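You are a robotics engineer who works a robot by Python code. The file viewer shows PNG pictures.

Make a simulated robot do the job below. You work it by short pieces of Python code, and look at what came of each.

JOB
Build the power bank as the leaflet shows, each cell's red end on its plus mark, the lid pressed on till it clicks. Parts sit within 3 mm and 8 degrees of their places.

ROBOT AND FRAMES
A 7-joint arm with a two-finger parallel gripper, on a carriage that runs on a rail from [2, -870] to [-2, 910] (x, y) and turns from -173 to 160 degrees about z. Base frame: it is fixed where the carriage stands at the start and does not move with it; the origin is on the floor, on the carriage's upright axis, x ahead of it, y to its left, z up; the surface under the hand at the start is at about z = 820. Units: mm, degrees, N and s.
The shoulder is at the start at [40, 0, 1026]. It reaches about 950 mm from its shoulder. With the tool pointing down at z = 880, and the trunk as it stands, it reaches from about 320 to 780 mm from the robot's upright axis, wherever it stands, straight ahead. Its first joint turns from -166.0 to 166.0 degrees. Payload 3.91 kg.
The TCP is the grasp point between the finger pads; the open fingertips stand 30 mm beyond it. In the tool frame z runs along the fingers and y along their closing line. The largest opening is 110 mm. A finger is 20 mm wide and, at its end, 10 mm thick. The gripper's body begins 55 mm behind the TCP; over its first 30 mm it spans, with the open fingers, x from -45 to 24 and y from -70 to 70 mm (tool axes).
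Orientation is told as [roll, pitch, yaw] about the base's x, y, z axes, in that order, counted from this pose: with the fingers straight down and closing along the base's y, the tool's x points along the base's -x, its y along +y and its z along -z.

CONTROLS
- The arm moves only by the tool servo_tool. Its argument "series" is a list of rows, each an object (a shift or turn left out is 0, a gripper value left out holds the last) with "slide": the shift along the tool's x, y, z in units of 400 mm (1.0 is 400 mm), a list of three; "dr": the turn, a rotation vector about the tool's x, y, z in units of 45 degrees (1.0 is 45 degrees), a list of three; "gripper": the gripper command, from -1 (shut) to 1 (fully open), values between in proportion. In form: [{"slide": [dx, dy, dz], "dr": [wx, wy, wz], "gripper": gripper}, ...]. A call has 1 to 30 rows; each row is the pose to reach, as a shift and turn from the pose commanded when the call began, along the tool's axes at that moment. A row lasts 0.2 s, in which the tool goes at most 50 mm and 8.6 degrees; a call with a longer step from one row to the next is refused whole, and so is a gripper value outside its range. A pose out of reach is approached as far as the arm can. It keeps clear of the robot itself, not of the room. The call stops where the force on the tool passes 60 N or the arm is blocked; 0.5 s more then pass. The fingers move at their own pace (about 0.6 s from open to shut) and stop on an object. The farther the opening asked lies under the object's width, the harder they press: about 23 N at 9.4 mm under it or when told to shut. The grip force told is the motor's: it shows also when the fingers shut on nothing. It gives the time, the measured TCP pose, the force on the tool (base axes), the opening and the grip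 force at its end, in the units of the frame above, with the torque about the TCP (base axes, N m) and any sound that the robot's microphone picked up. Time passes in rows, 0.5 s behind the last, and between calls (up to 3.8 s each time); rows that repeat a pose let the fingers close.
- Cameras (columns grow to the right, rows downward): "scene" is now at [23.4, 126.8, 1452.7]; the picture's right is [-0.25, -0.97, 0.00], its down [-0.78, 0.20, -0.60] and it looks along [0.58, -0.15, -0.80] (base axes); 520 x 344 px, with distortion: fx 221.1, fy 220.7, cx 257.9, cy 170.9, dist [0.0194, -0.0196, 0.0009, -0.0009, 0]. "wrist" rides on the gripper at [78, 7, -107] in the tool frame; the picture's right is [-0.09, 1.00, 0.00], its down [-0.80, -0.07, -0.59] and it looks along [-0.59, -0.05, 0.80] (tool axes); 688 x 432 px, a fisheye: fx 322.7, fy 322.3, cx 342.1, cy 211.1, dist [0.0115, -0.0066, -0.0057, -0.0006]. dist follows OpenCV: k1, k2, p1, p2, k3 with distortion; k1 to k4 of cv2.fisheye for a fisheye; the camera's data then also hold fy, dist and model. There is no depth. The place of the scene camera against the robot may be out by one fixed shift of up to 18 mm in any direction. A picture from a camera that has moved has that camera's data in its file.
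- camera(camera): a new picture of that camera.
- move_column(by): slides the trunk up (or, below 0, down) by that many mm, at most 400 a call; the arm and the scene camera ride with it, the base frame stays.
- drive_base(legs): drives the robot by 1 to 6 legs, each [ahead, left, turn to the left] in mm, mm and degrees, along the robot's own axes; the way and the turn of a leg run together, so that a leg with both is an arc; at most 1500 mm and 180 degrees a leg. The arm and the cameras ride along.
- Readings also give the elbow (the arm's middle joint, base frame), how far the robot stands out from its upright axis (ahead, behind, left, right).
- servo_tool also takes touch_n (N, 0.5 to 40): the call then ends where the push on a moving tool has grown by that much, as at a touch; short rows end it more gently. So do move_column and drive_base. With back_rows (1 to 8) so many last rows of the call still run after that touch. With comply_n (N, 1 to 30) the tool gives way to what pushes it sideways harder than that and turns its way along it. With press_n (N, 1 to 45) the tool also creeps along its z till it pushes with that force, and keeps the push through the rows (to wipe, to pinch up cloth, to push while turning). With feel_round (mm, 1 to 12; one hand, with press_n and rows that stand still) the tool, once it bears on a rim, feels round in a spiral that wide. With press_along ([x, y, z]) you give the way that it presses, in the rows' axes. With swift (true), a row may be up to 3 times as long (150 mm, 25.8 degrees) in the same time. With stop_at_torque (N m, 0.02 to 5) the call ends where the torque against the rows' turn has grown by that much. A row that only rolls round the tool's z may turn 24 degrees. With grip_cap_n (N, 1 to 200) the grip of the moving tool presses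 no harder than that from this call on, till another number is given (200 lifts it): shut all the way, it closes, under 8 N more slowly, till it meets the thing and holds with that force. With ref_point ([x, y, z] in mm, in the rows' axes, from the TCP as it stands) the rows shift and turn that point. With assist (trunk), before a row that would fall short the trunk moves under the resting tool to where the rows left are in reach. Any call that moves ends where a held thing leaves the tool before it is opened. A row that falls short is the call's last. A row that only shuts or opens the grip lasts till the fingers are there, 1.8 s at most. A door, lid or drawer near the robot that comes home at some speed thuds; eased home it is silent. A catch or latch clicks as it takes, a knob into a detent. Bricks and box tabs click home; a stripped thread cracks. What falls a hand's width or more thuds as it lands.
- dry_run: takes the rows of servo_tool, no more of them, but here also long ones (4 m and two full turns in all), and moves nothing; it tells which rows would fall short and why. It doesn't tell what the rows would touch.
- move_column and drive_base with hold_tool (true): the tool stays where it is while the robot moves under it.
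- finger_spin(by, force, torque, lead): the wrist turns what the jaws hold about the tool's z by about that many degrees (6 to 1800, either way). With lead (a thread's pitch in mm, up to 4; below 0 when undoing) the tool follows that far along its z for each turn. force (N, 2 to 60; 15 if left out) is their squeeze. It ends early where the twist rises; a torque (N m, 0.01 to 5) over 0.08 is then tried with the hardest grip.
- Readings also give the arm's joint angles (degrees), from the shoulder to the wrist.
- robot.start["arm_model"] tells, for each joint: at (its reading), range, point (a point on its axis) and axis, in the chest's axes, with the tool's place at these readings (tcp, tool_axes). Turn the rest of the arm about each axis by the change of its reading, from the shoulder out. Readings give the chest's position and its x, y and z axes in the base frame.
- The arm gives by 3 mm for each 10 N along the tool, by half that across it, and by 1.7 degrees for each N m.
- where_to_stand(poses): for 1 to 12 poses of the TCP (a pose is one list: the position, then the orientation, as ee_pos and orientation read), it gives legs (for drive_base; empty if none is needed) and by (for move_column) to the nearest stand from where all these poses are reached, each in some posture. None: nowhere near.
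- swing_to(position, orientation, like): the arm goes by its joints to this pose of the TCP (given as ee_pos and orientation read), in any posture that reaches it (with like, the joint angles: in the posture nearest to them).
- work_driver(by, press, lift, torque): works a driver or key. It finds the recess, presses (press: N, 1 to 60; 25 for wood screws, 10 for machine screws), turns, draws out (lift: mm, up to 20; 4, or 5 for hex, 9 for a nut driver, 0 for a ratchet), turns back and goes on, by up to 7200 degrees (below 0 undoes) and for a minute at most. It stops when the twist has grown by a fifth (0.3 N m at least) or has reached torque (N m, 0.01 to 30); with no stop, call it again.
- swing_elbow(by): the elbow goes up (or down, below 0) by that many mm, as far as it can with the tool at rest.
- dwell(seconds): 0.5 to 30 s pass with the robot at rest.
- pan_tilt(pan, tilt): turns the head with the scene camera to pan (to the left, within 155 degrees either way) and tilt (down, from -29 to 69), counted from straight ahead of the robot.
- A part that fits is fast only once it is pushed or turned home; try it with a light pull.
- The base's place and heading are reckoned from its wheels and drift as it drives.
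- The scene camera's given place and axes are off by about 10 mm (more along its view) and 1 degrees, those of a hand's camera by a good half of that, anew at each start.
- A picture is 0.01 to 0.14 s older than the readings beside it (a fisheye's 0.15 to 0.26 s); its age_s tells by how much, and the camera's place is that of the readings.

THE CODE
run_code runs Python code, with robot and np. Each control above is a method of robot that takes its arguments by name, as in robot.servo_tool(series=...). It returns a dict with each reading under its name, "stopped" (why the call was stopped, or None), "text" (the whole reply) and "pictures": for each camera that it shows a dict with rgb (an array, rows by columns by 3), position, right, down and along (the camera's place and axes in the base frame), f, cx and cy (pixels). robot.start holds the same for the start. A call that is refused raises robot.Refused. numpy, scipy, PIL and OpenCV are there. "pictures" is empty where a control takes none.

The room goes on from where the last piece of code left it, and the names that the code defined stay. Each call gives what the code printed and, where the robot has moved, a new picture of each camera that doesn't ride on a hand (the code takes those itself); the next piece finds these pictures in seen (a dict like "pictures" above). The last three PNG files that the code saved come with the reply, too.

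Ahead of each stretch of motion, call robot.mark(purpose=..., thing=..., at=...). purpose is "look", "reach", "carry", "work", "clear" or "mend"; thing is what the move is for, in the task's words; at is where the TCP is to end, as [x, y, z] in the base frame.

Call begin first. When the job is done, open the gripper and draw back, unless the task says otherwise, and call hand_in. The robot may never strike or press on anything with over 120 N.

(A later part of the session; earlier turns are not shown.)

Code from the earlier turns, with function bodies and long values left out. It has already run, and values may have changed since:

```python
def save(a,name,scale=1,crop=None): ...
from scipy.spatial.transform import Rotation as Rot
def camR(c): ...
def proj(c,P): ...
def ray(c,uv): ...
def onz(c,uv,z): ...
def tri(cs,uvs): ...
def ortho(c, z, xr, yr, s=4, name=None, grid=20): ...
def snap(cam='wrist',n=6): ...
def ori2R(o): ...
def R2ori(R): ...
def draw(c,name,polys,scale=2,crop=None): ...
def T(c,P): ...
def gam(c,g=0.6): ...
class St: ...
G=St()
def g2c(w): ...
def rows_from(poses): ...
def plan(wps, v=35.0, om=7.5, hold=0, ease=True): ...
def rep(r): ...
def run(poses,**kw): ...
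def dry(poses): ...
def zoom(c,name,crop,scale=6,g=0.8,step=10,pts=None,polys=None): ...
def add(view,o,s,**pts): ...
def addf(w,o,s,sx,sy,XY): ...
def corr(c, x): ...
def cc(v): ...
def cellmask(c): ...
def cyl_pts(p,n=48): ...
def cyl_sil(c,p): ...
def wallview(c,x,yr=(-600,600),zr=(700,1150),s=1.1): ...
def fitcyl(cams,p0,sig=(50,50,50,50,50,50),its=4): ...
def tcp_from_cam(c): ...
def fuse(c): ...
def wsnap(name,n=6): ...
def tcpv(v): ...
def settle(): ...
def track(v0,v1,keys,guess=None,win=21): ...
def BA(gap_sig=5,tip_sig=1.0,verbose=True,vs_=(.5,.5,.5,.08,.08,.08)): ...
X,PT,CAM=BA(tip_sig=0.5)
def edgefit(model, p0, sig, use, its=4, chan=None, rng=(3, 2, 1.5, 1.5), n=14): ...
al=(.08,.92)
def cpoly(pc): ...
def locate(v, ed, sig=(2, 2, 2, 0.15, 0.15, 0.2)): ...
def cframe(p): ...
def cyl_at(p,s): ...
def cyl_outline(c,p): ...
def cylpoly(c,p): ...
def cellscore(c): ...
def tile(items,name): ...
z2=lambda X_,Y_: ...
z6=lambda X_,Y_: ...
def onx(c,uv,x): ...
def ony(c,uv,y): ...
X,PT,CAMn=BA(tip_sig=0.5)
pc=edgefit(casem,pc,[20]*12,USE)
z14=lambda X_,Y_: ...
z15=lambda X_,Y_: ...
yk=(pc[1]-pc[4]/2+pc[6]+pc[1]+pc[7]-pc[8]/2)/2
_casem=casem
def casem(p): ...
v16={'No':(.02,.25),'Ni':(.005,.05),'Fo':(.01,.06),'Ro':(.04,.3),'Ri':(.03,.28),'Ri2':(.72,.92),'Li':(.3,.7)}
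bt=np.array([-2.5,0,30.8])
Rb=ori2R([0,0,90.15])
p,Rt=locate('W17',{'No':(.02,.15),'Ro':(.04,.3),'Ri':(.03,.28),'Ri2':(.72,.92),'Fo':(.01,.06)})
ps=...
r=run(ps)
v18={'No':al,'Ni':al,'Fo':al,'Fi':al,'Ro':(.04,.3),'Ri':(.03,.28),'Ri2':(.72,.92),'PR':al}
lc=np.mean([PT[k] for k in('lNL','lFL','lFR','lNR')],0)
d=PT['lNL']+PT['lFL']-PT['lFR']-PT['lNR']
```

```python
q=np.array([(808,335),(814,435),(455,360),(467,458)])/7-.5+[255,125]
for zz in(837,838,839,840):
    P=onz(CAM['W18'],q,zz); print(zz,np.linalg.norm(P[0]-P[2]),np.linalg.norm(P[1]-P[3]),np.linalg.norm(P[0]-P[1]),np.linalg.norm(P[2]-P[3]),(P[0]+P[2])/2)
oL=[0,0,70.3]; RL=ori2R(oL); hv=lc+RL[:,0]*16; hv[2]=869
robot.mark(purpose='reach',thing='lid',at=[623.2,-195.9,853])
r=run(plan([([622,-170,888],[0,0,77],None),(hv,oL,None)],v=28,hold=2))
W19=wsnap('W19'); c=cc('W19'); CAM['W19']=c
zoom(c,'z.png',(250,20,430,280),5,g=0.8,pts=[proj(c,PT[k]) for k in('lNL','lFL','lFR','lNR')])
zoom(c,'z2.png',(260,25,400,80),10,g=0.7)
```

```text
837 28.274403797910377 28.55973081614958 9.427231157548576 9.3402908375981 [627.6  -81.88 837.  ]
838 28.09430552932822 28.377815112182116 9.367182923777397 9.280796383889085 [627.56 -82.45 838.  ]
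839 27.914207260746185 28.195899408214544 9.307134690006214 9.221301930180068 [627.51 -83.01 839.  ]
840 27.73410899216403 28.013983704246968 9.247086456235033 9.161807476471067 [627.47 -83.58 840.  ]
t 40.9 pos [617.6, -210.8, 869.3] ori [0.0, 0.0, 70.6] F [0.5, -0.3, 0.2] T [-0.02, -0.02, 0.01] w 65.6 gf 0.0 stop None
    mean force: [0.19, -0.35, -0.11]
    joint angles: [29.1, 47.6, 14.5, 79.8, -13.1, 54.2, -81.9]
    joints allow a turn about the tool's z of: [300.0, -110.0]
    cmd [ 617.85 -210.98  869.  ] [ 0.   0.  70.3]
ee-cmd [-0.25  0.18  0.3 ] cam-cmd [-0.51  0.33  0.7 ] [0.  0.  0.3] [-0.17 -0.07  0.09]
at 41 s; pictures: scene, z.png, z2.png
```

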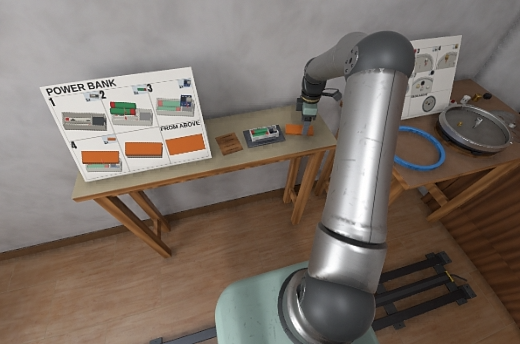

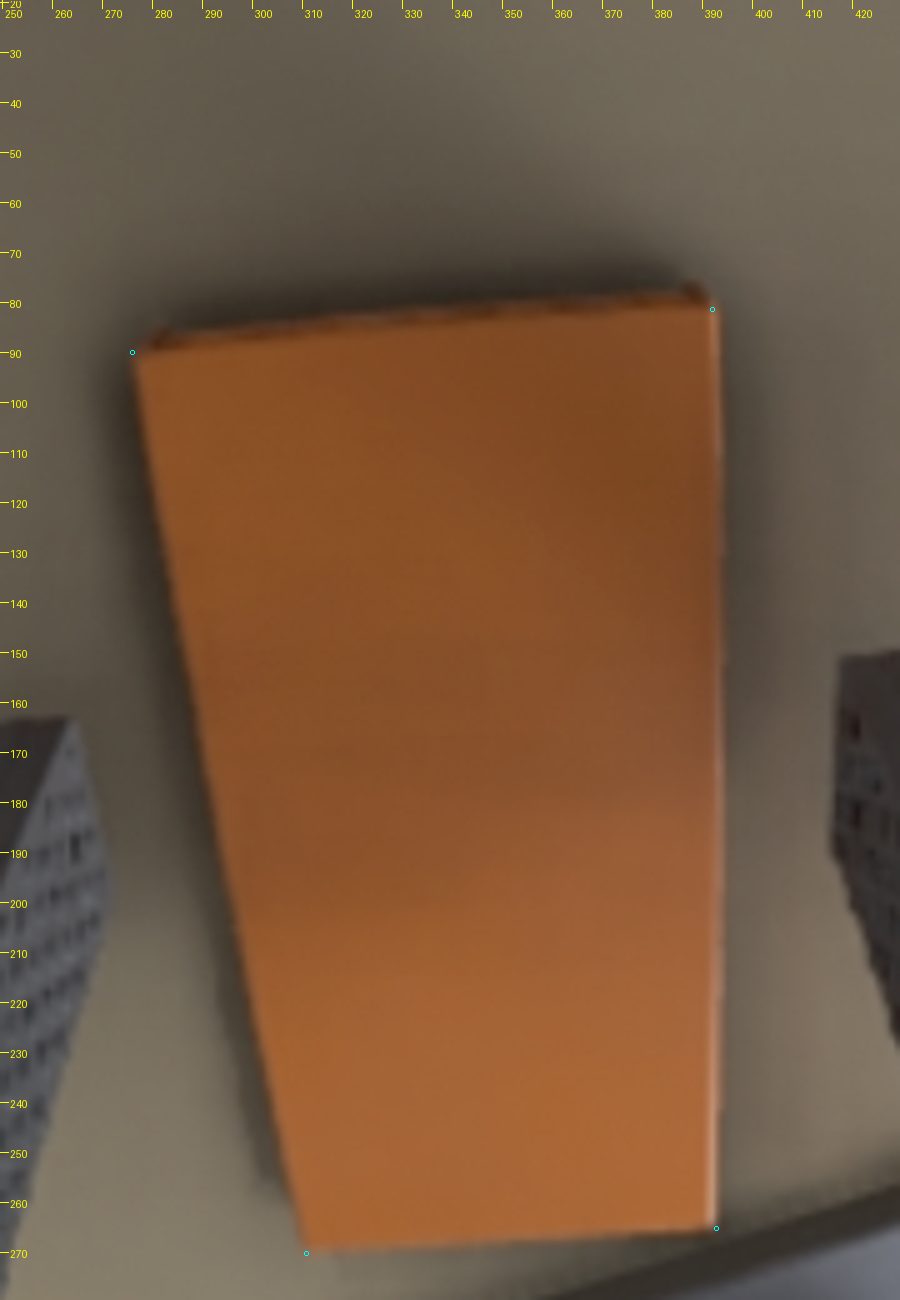

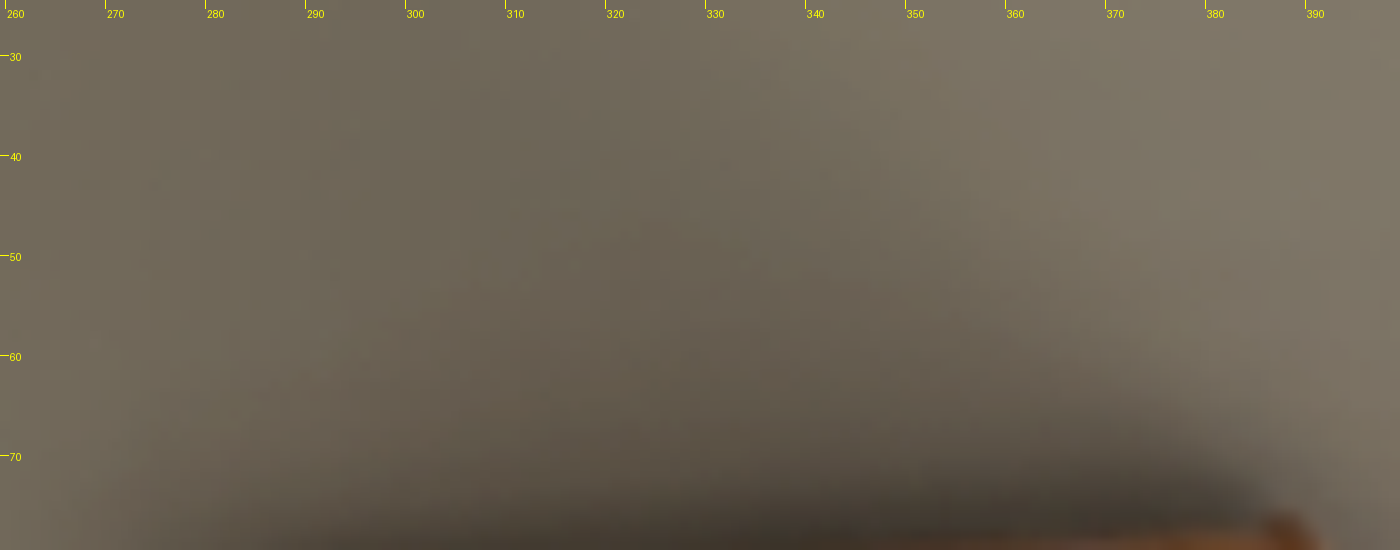

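```python
def lidm(p):
    cx,cy,zt,yaw,L,W=p[:6]; rr=p[6:8] if len(p)>6 else (0,0)
    R=Rot.from_euler('xyz',[rr[0],rr[1],yaw],degrees=True).as_matrix(); C=np.array([cx,cy,zt]); E={}
    def e(k,a,b,i): E[k]=(C+R@np.array(a,float),C+R@np.array(b,float),R@np.array(i,float))
    for nm,s in(('N',-1),('F',1)): e(nm,[s*W/2,-L/2,0],[s*W/2,L/2,0],[-s,0,0])
    for nm,s in(('R',-1),('L',1)): e(nm,[-W/2,s*L/2,0],[W/2,s*L/2,0],[0,-s,0])
    e('Rb',[-W/2,-L/2,-4.5],[W/2,-L/2,-4.5],[0,1,0])
    return E
red=lambda c:c['rgb'][...,0].astype(float)-0.5*c['rgb'][...,2]
pl=edgefit(lidm,np.r_[lc,-19.7,109.3,50],[20,20,.02,20,20,20],[(CAM['W19'],{k:al for k in 'NFRL'})],chan=red,rng=(2,1.5,1.5,1.5))
pl2=edgefit(lidm,np.r_[lc,-19.7,109.3,50],[20,20,20,20,20,20],[(CAM[v],{k:al for k in 'NFRL'}) for v in('W19','W2','W6')],chan=red,rng=(2,1.5,1.5,1.5))
p,Rt=tcpv('W19'); it=Rt.T@(pl[:3]-p); print(it,R2ori(Rt))
tp=G.p+G.R@(it-np.array([0,0,24.3])); print(tp)
assert np.linalg.norm(tp-np.array([623.2,-195.9,853]))<2.5
robot.mark(purpose='reach',thing='lid',at=list(map(float,tp)))
ps=plan([(tp+[-0.7,-2,8],oL,None),(tp,oL,None)],v=7,hold=1)
r=run(ps+[(ps[-1][0],ps[-1][1],0)]*5,grip_cap_n=200)
W20=wsnap('W20'); c=cc('W20'); CAM['W20']=c
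pl3=edgefit(lidm,pl,[20,20,20,20,.01,.01],[(c,{'N':(.03,.35),'F':(.03,.35),'R':al,'L':(.15,.85)})],chan=red,rng=(2.5,1.5,1.5,1.5))
p,Rt=tcpv('W20'); lt=Rt.T@(pl3[:3]-p); print('lid in tool',lt,pl3[3]+90-R2ori(Rt)[2])
zoom(c,'z.png',(240,30,440,290),5,g=0.8,polys=[[a,b] for a,b,i in lidm(pl3).values()])
```

```text
fit [ 623.21 -196.01  829.    -19.86  109.13   50.02] n 59 med px 0.10420798677763009
fit [ 623.32 -195.93  828.96  -19.88  109.28   49.98] n 164 med px 0.18355927089796706
[-15.83  -0.22  40.25] [-0.06 -0.02 70.43]
[ 623.39 -196.15  853.05]
t 43.3 pos [622.8, -196.9, 855.4] ori [0.0, 0.0, 70.6] F [0.2, 0.2, -0.6] T [-0.02, 0.0, 0.0] w 49.3 gf 22.6 stop None
    mean force: [-0.01, 0.04, -0.27]
    joint angles: [27.5, 48.9, 14.2, 80.1, -13.5, 52.6, -80.3]
    joints allow a turn about the tool's z of: [290.0, -120.0]
    cmd [ 623.39 -196.15  853.05] [ 0.   0.  70.3]
ee-cmd [-0.59 -0.75  2.35] cam-cmd [-1.35 -0.6   0.15] [0.  0.  0.3] [-0.14  0.    0.1 ]
fit [ 623.21 -195.84  829.64  -19.86  109.13   50.01] n 61 med px 0.2010488852733475
lid in tool [-0.72 -0.05 24.03] -0.29786751333804773
at 43 s; pictures: scene, z.png
```

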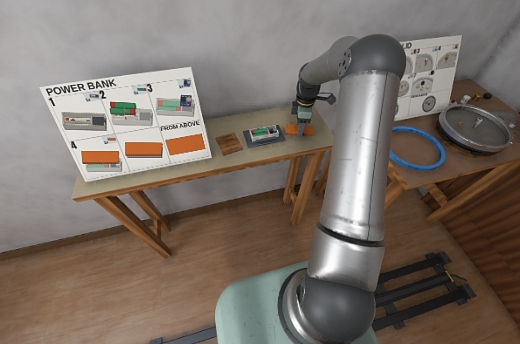

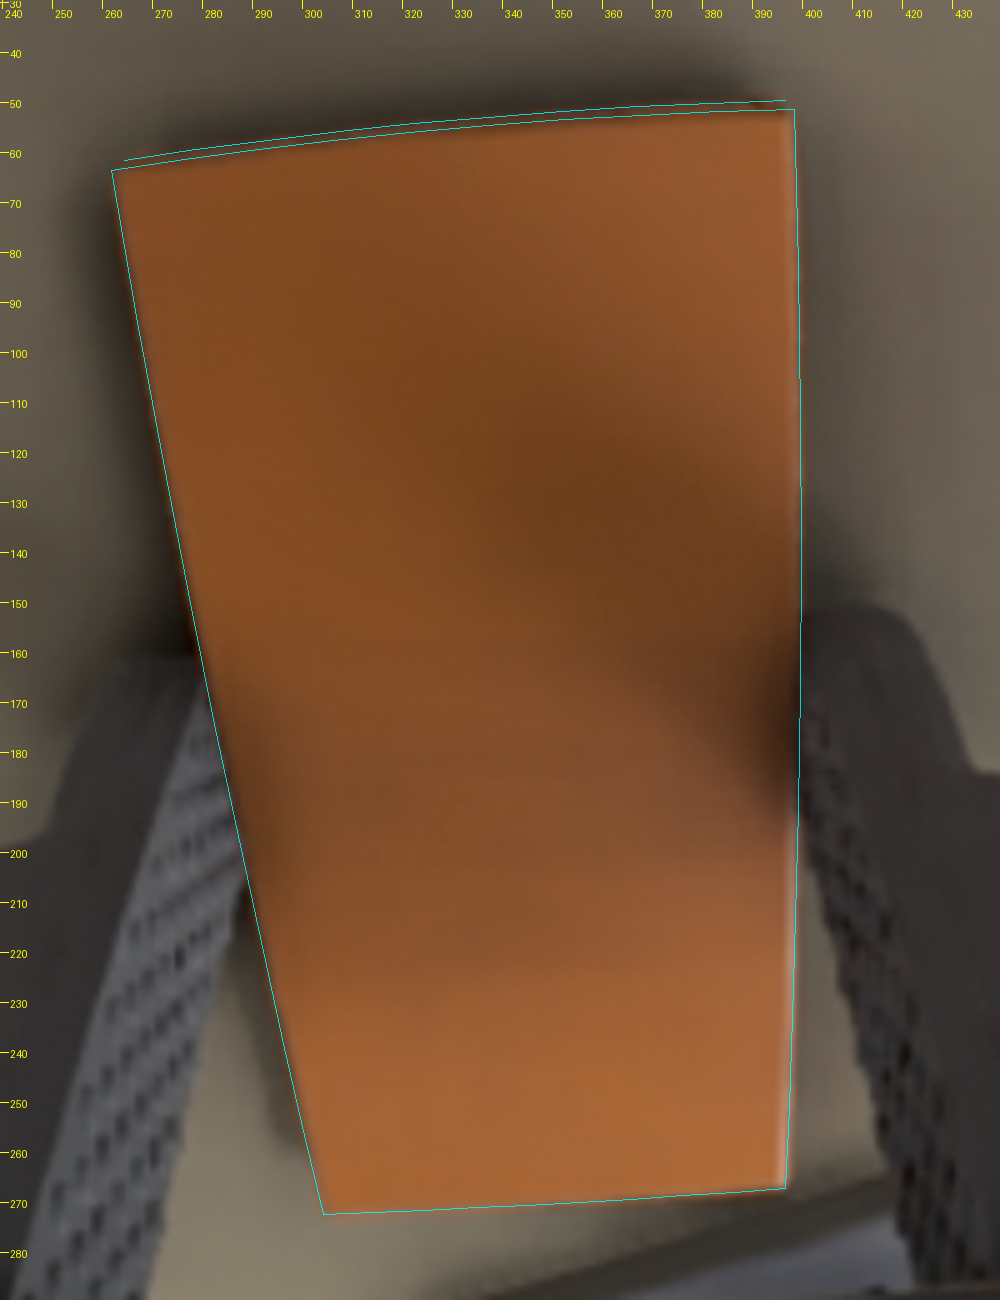

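```python
robot.mark(purpose='carry',thing='lid onto the case',at=[627.8,-49.8,876])
ps=plan([([623.8,-190,884],[0,0,72],None),([626,-125,901],[0,0,82],None),([627.8,-50,888],[0,0,90.35],None)],v=25,hold=2)
for p_,R_,w_ in ps: print(p_,end=' ')
r=run(ps)
W21=wsnap('W21'); c=cc('W21'); CAM['W21']=c
zoom(c,'z.png',(210,0,460,290),4,g=0.7,polys=cpoly(pc))
tile([(CAM['W18'],(235,70,445,310),4,dict(g=.7)),(CAM['W17'],(235,60,445,300),4,dict(g=.7))],'z2.png')
```

```text
[ 623.48 -195.28  865.54] [ 623.77 -190.49  883.22] [ 624.37 -176.    892.37] [ 625.23 -150.57  898.67] [ 626.01 -124.82  901.  ] [ 626.62 -102.3   900.06] [627.17 -79.65 896.81] [627.6  -60.29 891.72] [627.8 -50.  888. ] [627.8 -50.  888. ] [627.8 -50.  888. ] t 45.7 pos [626.8, -49.7, 887.8] ori [0.1, -0.1, 90.4] F [0.3, -0.1, -0.2] T [-0.02, -0.02, 0.04] w 49.3 gf 22.8 stop None
    mean force: [0.09, -0.07, 0.06]
    joint angles: [18.0, 43.5, 19.8, 85.8, -16.8, 53.8, -83.6]
    joints allow a turn about the tool's z of: [300.0, -110.0]
    cmd [627.8 -50.  888. ] [ 0.    0.   90.35]
ee-cmd [-1.   0.3 -0.2] cam-cmd [-0.75 -0.87  0.16] [ 0.1  -0.1   0.05] [ 0.14 -0.07 -0.08]
at 46 s; pictures: scene, z.png, _t.png, z2.png
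```

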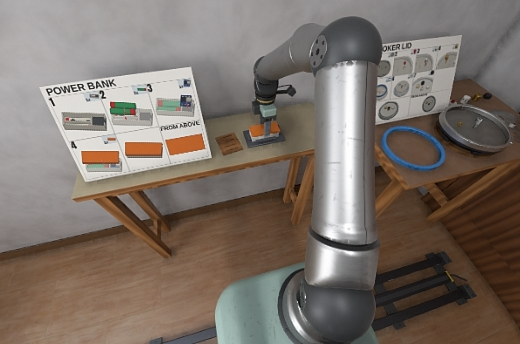

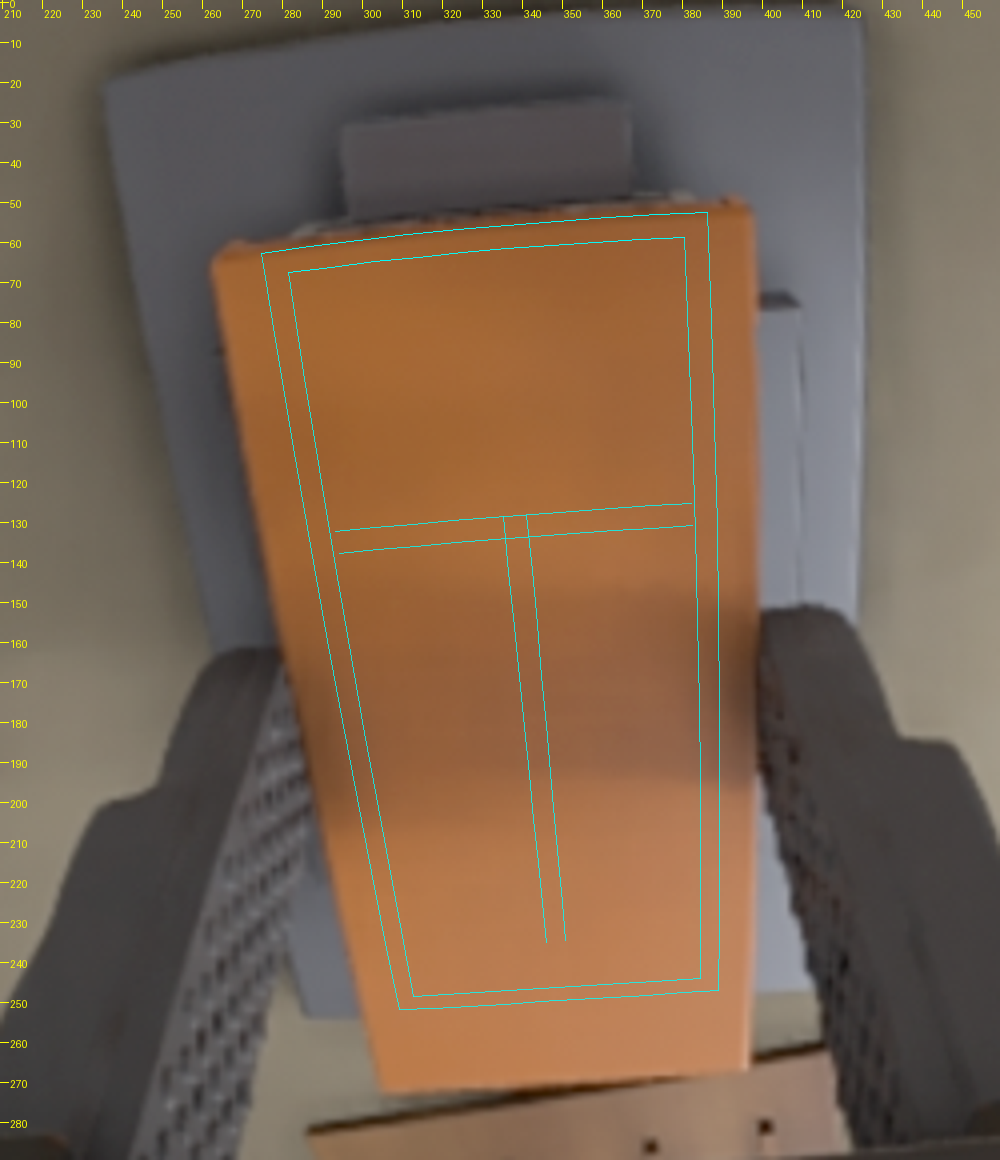

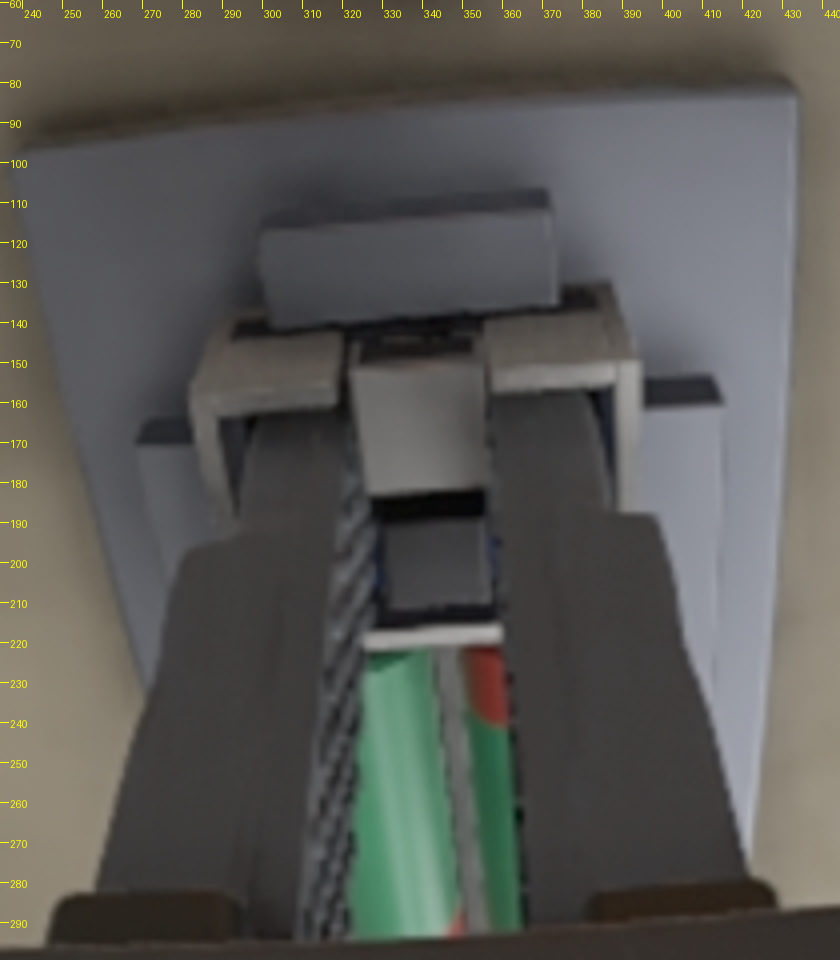

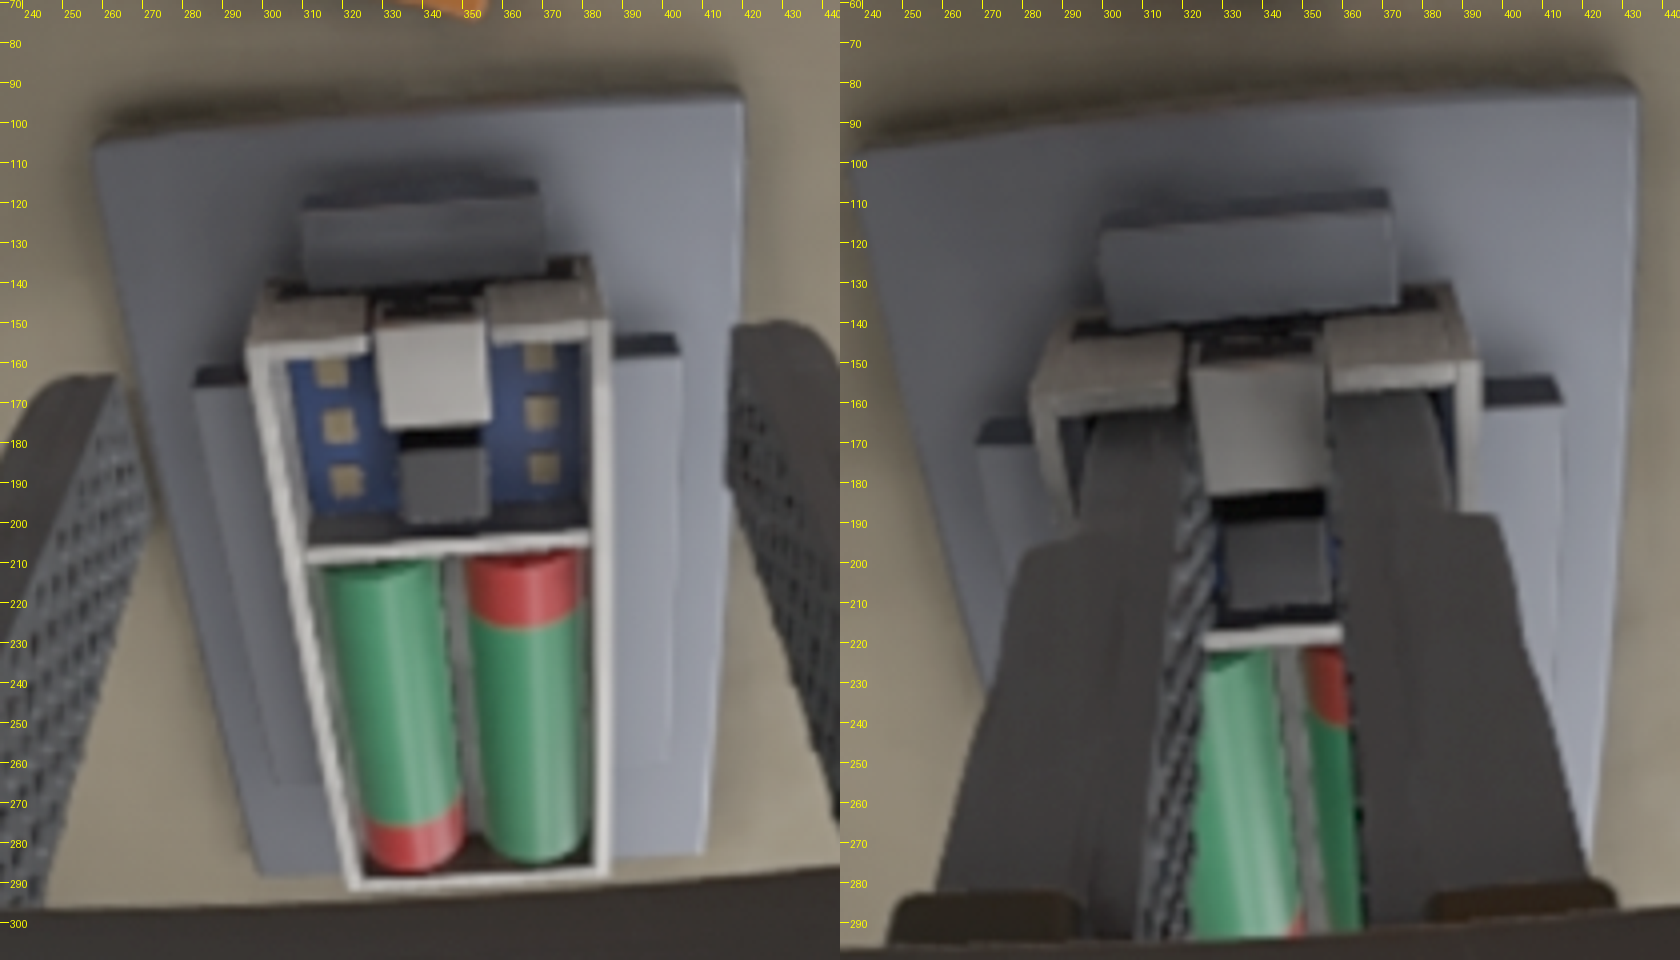

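```python
def jigm(p):
    cx,cy,zt,yaw,L,W,yf,hf,yr=p
    R=Rot.from_euler('z',yaw,degrees=True).as_matrix(); C=np.array([cx,cy,zt]); E=lidm(p[:6])
    def e(k,a,b,i): E[k]=(C+R@np.array(a,float),C+R@np.array(b,float),R@np.array(i,float))
    E['L2']=E['L']; E['F2']=E['F']
    e('fN',[-33,yf,hf],[-30,yf,hf],[0,1,0]); e('fR',[-13,yr,hf],[13,yr,hf],[0,1,0])
    return E
def blue(c):
    a=c['rgb'].astype(float); return 600*(a[...,2]-0.5*a[...,0]-0.5*a[...,1])/(a.sum(2)+10)
pj=np.array([627.8,-49,827,0.1,148.5,88,-41,7,-63.])
UJ=[(CAM['W18'],{'N':al,'F':al,'R':al,'L':(.03,.16),'L2':(.85,.97)}),(CAM['W16'],{'N':(.05,.8),'F':(.05,.55),'R':al}),(CAM['W17'],{'N':(.05,.8),'F':(.05,.55),'R':al})]
for i in range(2): pj=edgefit(jigm,pj,[20]*9,UJ,chan=blue)
UF=[(CAM[v],{'fN':al,'fR':al}) for v in('W16','W17','W18')]
for v,uv,uv2 in(('W18',(235+650/4-.5,70+357/4-.5),(235+430/4-.5,70+201/4-.5)),('W17',(235+690/4-.5,60+406/4-.5),(235+420/4-.5,60+217/4-.5)),('W21',(210+782/4-.5,308/4-.5),(210+490/4-.5,110/4-.5))):
    print(v,[np.round(onz(CAM[v],[uv,uv2],z)[:,1],2) for z in(832,834,836)])
pj[6]=onz(CAM['W18'],[(235+650/4-.5,70+357/4-.5)],pj[2]+7)[0,1]-pj[1]; pj[8]=onz(CAM['W18'],[(235+430/4-.5,70+201/4-.5)],pj[2]+7)[0,1]-pj[1]
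pj=edgefit(jigm,pj,[.001]*6+[20,.01,20],UF)
c=CAM['W21']
pj2=edgefit(jigm,pj,[20]*4+[.001]*5,[(c,{'N':(.05,.48),'F':(.05,.48),'F2':(.85,.97),'L':(.1,.18),'L2':(.85,.97)})],chan=blue)
pj3=edgefit(jigm,pj2,[.001,20]+[.001]*7,[(c,{'fN':al,'fR':al})])
pl4=edgefit(lidm,np.r_[627.5,-49.3,864,0,109.13,50.01,0,0],[20,20,20,20,.01,.01,.01,.01],[(c,{'N':(.03,.35),'F':(.03,.35),'R':al,'L':(.15,.85)})],chan=red,rng=(2.5,1.5,1.5,1.5))
p,Rt=tcpv('W21'); print('jig shift',pj2[:4]-pj[:4],pj3[1]-pj[1]); print('lid',p+Rt@lt,pl4[:4],'case',pc[:4]+pj2[:4]-pj[:4])
zoom(c,'z.png',(210,0,460,290),4,g=0.7,polys=[[a,b] for k,(a,b,i) in jigm(pj2).items() if k!='Rb'])
tile([(CAM['W20'],(255,40,405,80),5,dict(g=.7)),(CAM['W21'],(255,40,405,80),5,dict(g=.7))],'z2.png')
```

```text
fit [627.66 -46.86 823.65   0.07 151.89  90.94 -41.     7.   -63.  ] n 159 med px 0.29711220919664805
fit [627.65 -47.04 823.89   0.07 151.68  90.79 -41.     7.   -63.  ] n 158 med px 0.2982391512529286
W18 [array([ -86.87, -112.23]), array([ -87.9 , -112.95]), array([ -88.94, -113.67])]
W17 [array([ -86.71, -112.  ]), array([ -87.77, -112.68]), array([ -88.83, -113.36])]
W21 [array([ -86.91, -112.43]), array([ -87.37, -112.55]), array([ -87.83, -112.67])]
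fit [627.65 -47.04 823.89   0.07 151.68  90.79 -39.04   7.   -64.57] n 93 med px 0.1994217987617271
fit [627.39 -47.16 824.26   0.2  151.68  90.79 -39.04   7.   -64.57] n 70 med px 0.19345011325120315
fit [627.39 -47.35 824.26   0.2  151.68  90.79 -39.04   7.   -64.57] n 31 med px 0.23168535350081426
fit [627.43 -49.53 864.07  -0.05 109.13  50.     0.01   0.  ] n 61 med px 0.39380366761452074
jig shift [-0.26 -0.13  0.37  0.12] -0.3081593253585595
lid [627.38 -49.4  863.96] [627.43 -49.53 864.07  -0.05] case [627.48 -49.03 849.85   0.25]
at 46 s; pictures: z.png, _t.png, z2.png
```

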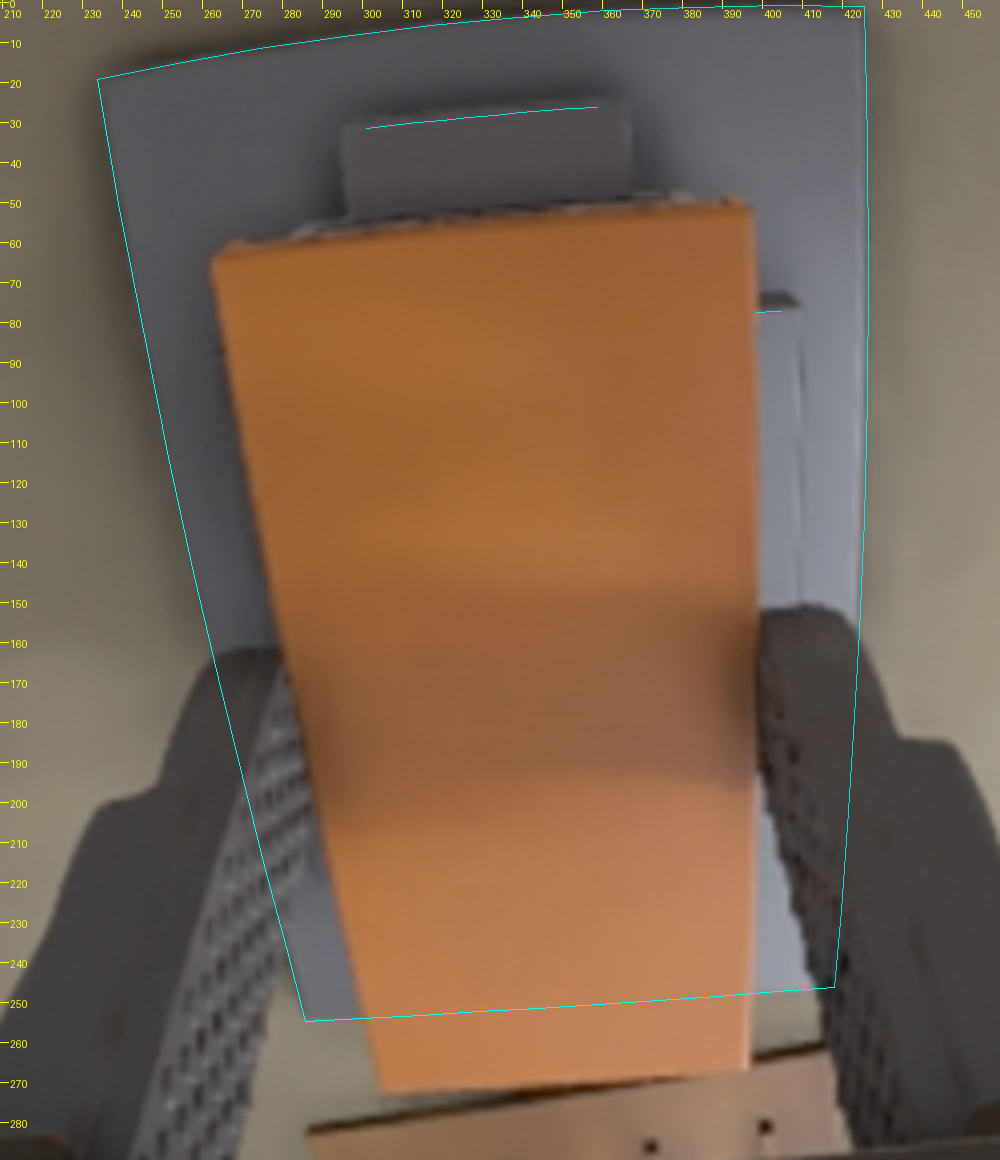

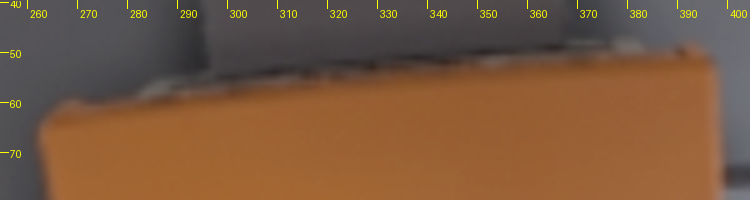

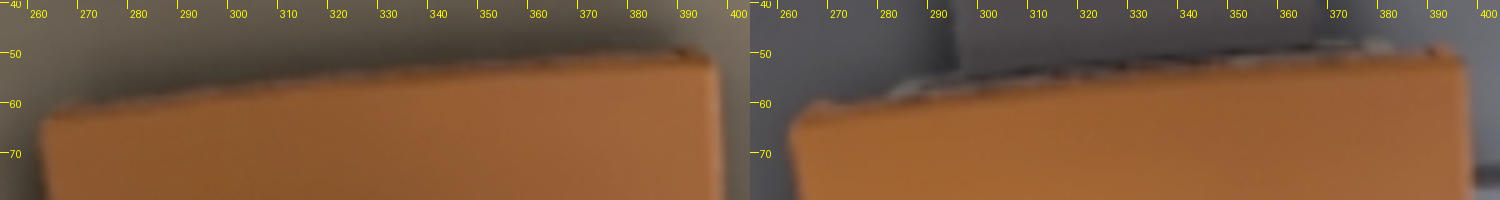

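```python
robot.mark(purpose='carry',thing='lid onto the case',at=[628.05,-49.5,876])
Rl=ori2R([0,0,90.5])
ps=[(np.array([628.05,-49.5,z]),Rl,None) for z in (886.3,884.5,883,881.8,880.7,879.6,878.6,877.6,876.6,875.6,874.6,874,874)]
r=run(ps,touch_n=4)
if r['stopped']: settle()
W22=wsnap('W22'); c=cc('W22'); CAM['W22']=c
def lidcheck(v,free=False):
    c=CAM[v]
    pj2=pj.copy()
    for i in range(2): pj2=edgefit(jigm,pj2,[20]*4+[.001]*5,[(c,{'N':(.05,.48),'F':(.05,.48),'F2':(.88,.98),'L':(.12,.2),'L2':(.85,.97)})],chan=blue)
    p,Rt=tcpv(v); q=p+Rt@lt
    if free: q=pc[:3]+pj2[:3]-pj[:3]+[0,0,2.3]
    pl4=edgefit(lidm,np.r_[q,0.1,109.13,50.01,0,0],[20,20,20,20,.01,.01,5,.01],[(c,{'N':(.03,.97),'F':(.03,.97),'R':al,'L':(.15,.85)})],chan=red,rng=(3,2,1.5,1.5))
    print('lid - case',pl4[:4]-(pc[:4]+pj2[:4]-pj[:4]),'tilt',pl4[6],'by hand',q-(pc[:3]+pj2[:3]-pj[:3]),'in tool',Rt.T@(pl4[:3]-p)); return pl4
lidcheck('W22')
zoom(c,'z.png',(210,0,460,290),4,g=0.7)
```

```text
t 48.7 pos [627.5, -48.2, 878.3] ori [0.1, -0.1, 90.4] F [0.1, -0.8, 0.5] T [-0.06, 0.04, 0.02] w 49.3 gf 22.8 stop stopped in row 13: the force on the tool changed by as much as was asked; the commanded pose now lies on the row's line, as far along as the tool got
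    joint angles: [17.7, 44.4, 19.6, 86.0, -17.1, 52.7, -83.3]
    joints allow a turn about the tool's z of: [300.0, -110.0]
    stopped in row 13: the force on the tool changed by as much as was asked; the commanded pose now lies on the row's line, as far along as the tool got
    cmd [627.5 -48.2 878.3] [ 0.1 -0.1 90.4]
t 49.2 pos [627.5, -48.2, 878.3] ori [0.1, -0.1, 90.4] F [0.0, 0.6, 0.7] T [0.0, -0.03, 0.02] w 49.3 gf 23.4 stop None
    mean force: [0.29, -0.55, 0.22]
    joint angles: [17.7, 44.4, 19.6, 86.0, -17.1, 52.7, -83.3]
ee-cmd [0. 0. 0.] cam-cmd [ 1.13 -2.49 -0.52] [ 0. -0. -0.] [-0.02  0.1  -0.11]
fit [627.27 -46.81 824.65   0.1  151.68  90.79 -39.04   7.   -64.57] n 73 med px 0.19764137287424544
fit [627.28 -46.77 824.62   0.1  151.68  90.79 -39.04   7.   -64.57] n 73 med px 0.2066475281217523
fit [627.72 -48.55 853.91   0.24 109.13  50.01   0.9    0.  ] n 62 med px 0.20117029820294288
lid - case [0.35 0.09 3.7  0.09] tilt 0.9040461924343769 by hand [0.42 0.56 3.93] in tool [-0.25  0.02 24.26]
at 49 s; pictures: scene, z.png
```

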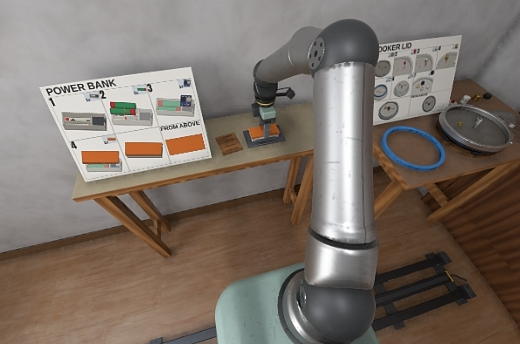

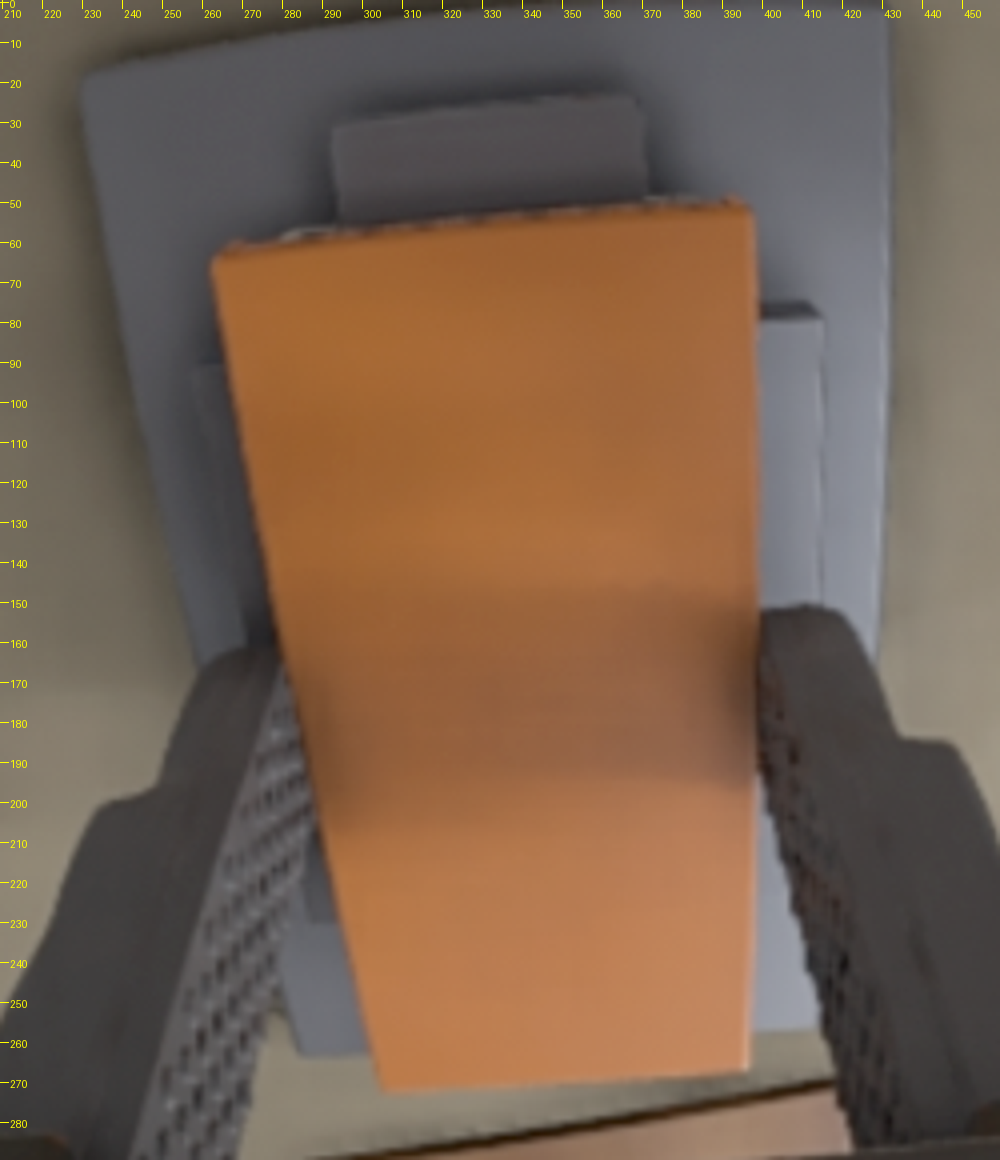

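```python
robot.mark(purpose='work',thing='press the lid on till it clicks',at=[628,-49.5,875.5])
r=run([(G.p,G.R,None)]*8,press_n=25)
W23=wsnap('W23'); c=cc('W23'); CAM['W23']=c
lidcheck('W23')
zoom(c,'z.png',(210,0,460,290),4,g=0.7)
```

```text
t 51.0 pos [629.0, -50.0, 876.2] ori [0.0, -0.1, 90.3] F [-3.4, -0.7, 26.4] T [-0.02, 0.18, -0.03] w 49.3 gf 23.0 stop None
    mean force: [-3.21, -0.41, 20.49]
    joint angles: [17.6, 44.7, 19.5, 85.9, -17.2, 52.5, -83.1]
    joints allow a turn about the tool's z of: [300.0, -110.0]
    heard: snap
    cmd [629.  -50.  876.2] [ 0.  -0.1 90.3]
ee-cmd [0. 0. 0.] cam-cmd [-0.37  2.02  0.97] [-0.  0.  0.] [-0.15 -0.02 -0.07]
fit [628.63 -46.73 824.21   0.09 151.68  90.79 -39.04   7.   -64.57] n 75 med px 0.1904259926150729
fit [628.63 -46.73 824.22   0.1  151.68  90.79 -39.04   7.   -64.57] n 75 med px 0.1926084237253492
fit [628.87 -49.21 852.21   0.16 109.13  50.01   0.87   0.  ] n 63 med px 0.1973785294047367
lid - case [ 0.15 -0.62  2.4   0.01] tilt 0.8748502248836156 by hand [ 0.26 -0.14  2.61] in tool [-0.24  0.06 24.24]
at 51 s; pictures: scene, z.png
```

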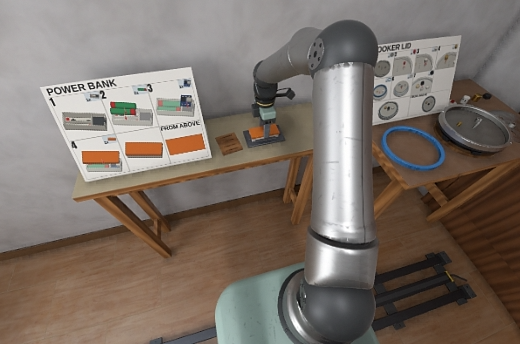

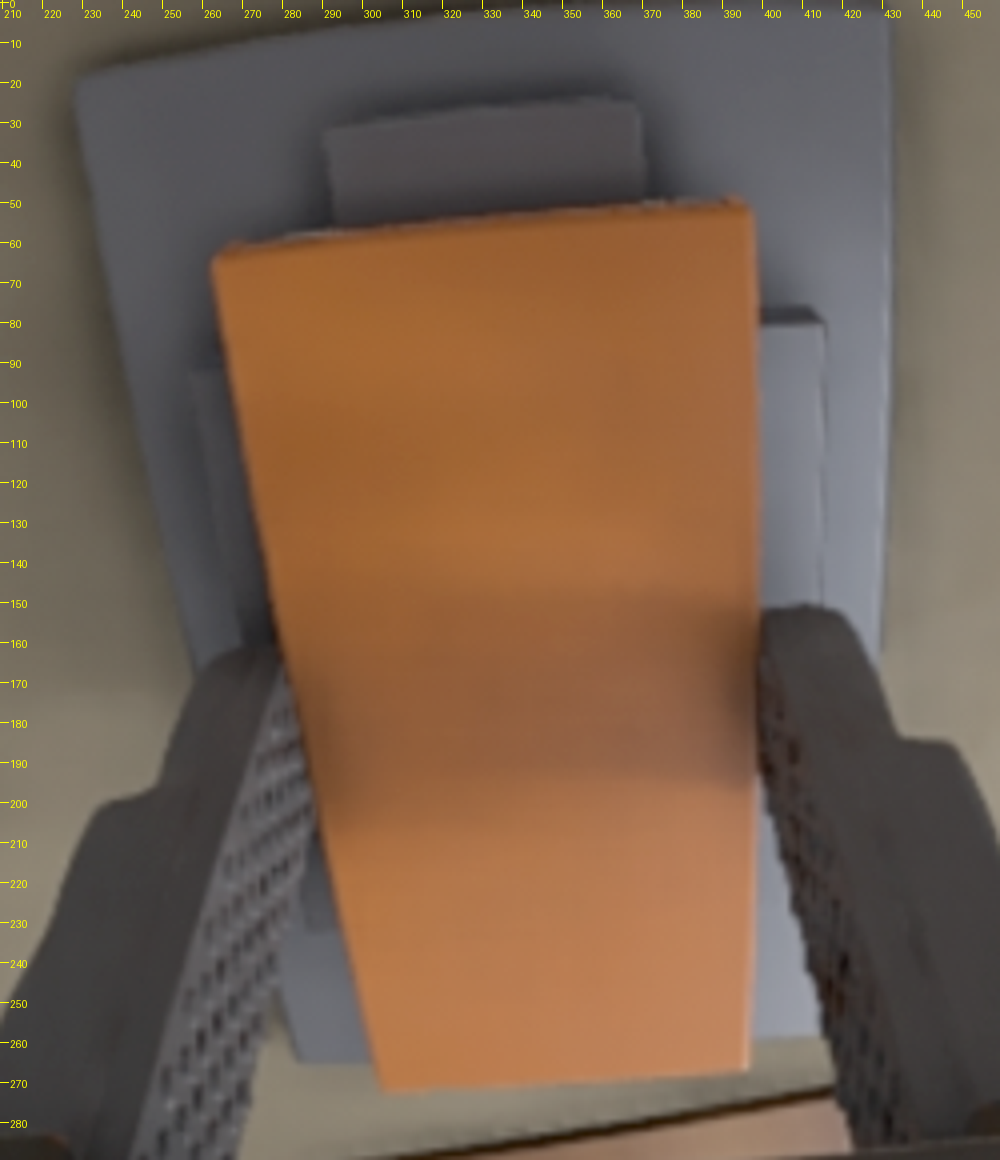

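```python
robot.mark(purpose='work',thing='check the lid with a light pull',at=[628.5,-49.5,879.5])
r=run([(G.p+[0,0,d],G.R,None) for d in(3.5,7)])
if r['ee_pos'][2]<879:
    r=run([(G.p+[0,0,d],G.R,None) for d in(1.5,3,4.3,4.3,4.3,4.3)],touch_n=6)
W24=wsnap('W24'); c=cc('W24'); CAM['W24']=c
lidcheck('W24')
S24=snap('scene',10)
tile([(CAM['W23'],(255,15,425,90),4,dict(g=.6)),(CAM['W24'],(255,15,425,90),4,dict(g=.6))],'z2.png')
tile([(seen['scene'],(238,112,292,152),13,dict(g=.8)),(S24,(238,112,292,152),13,dict(g=.8))],'z3.png')
```

```text
t 51.6 pos [629.0, -50.0, 876.4] ori [0.1, -0.1, 90.3] F [-2.9, -0.9, 9.5] T [-0.01, 0.04, -0.03] w 49.3 gf 22.9 stop None
    joint angles: [17.7, 44.5, 19.5, 86.0, -17.2, 52.6, -83.2]
    joints allow a turn about the tool's z of: [300.0, -110.0]
    cmd [629.  -50.  883.2] [ 0.  -0.1 90.3]
t 53.0 pos [629.0, -49.9, 876.5] ori [0.1, -0.1, 90.5] F [0.9, 0.3, 2.4] T [-0.04, -0.01, 0.0] w 49.3 gf 23.7 stop None
    mean force: [-0.21, -0.18, 1.85]
    joint angles: [17.7, 44.5, 19.5, 86.1, -17.2, 52.5, -83.2]
    joints allow a turn about the tool's z of: [300.0, -110.0]
    cmd [629.  -50.  887.5] [ 0.  -0.1 90.3]
ee-cmd [  0.    0.1 -11. ] cam-cmd [ -0.42   0.56 -10.23] [0.1 0.  0.2] [-0.06  0.12 -0.01]
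fit [627.72 -89.04 825.35  -0.06 151.68  90.79 -39.04   7.   -64.57] n 33 med px 0.08821118636104819
fit [628.   -89.73 826.4    0.   151.68  90.79 -39.04   7.   -64.57] n 31 med px 0.18636697692286128
fit [628.86 -49.56 857.91   0.3  109.13  50.01   0.9    0.  ] n 63 med px 0.1953595950498724
lid - case [ 0.76 42.03  5.93  0.25] tilt 0.8958256134104317 by hand [ 0.84 42.5   6.18] in tool [-0.25  0.03 24.28]
at 53 s; pictures: scene, z2.png, _t.png, z3.png
```

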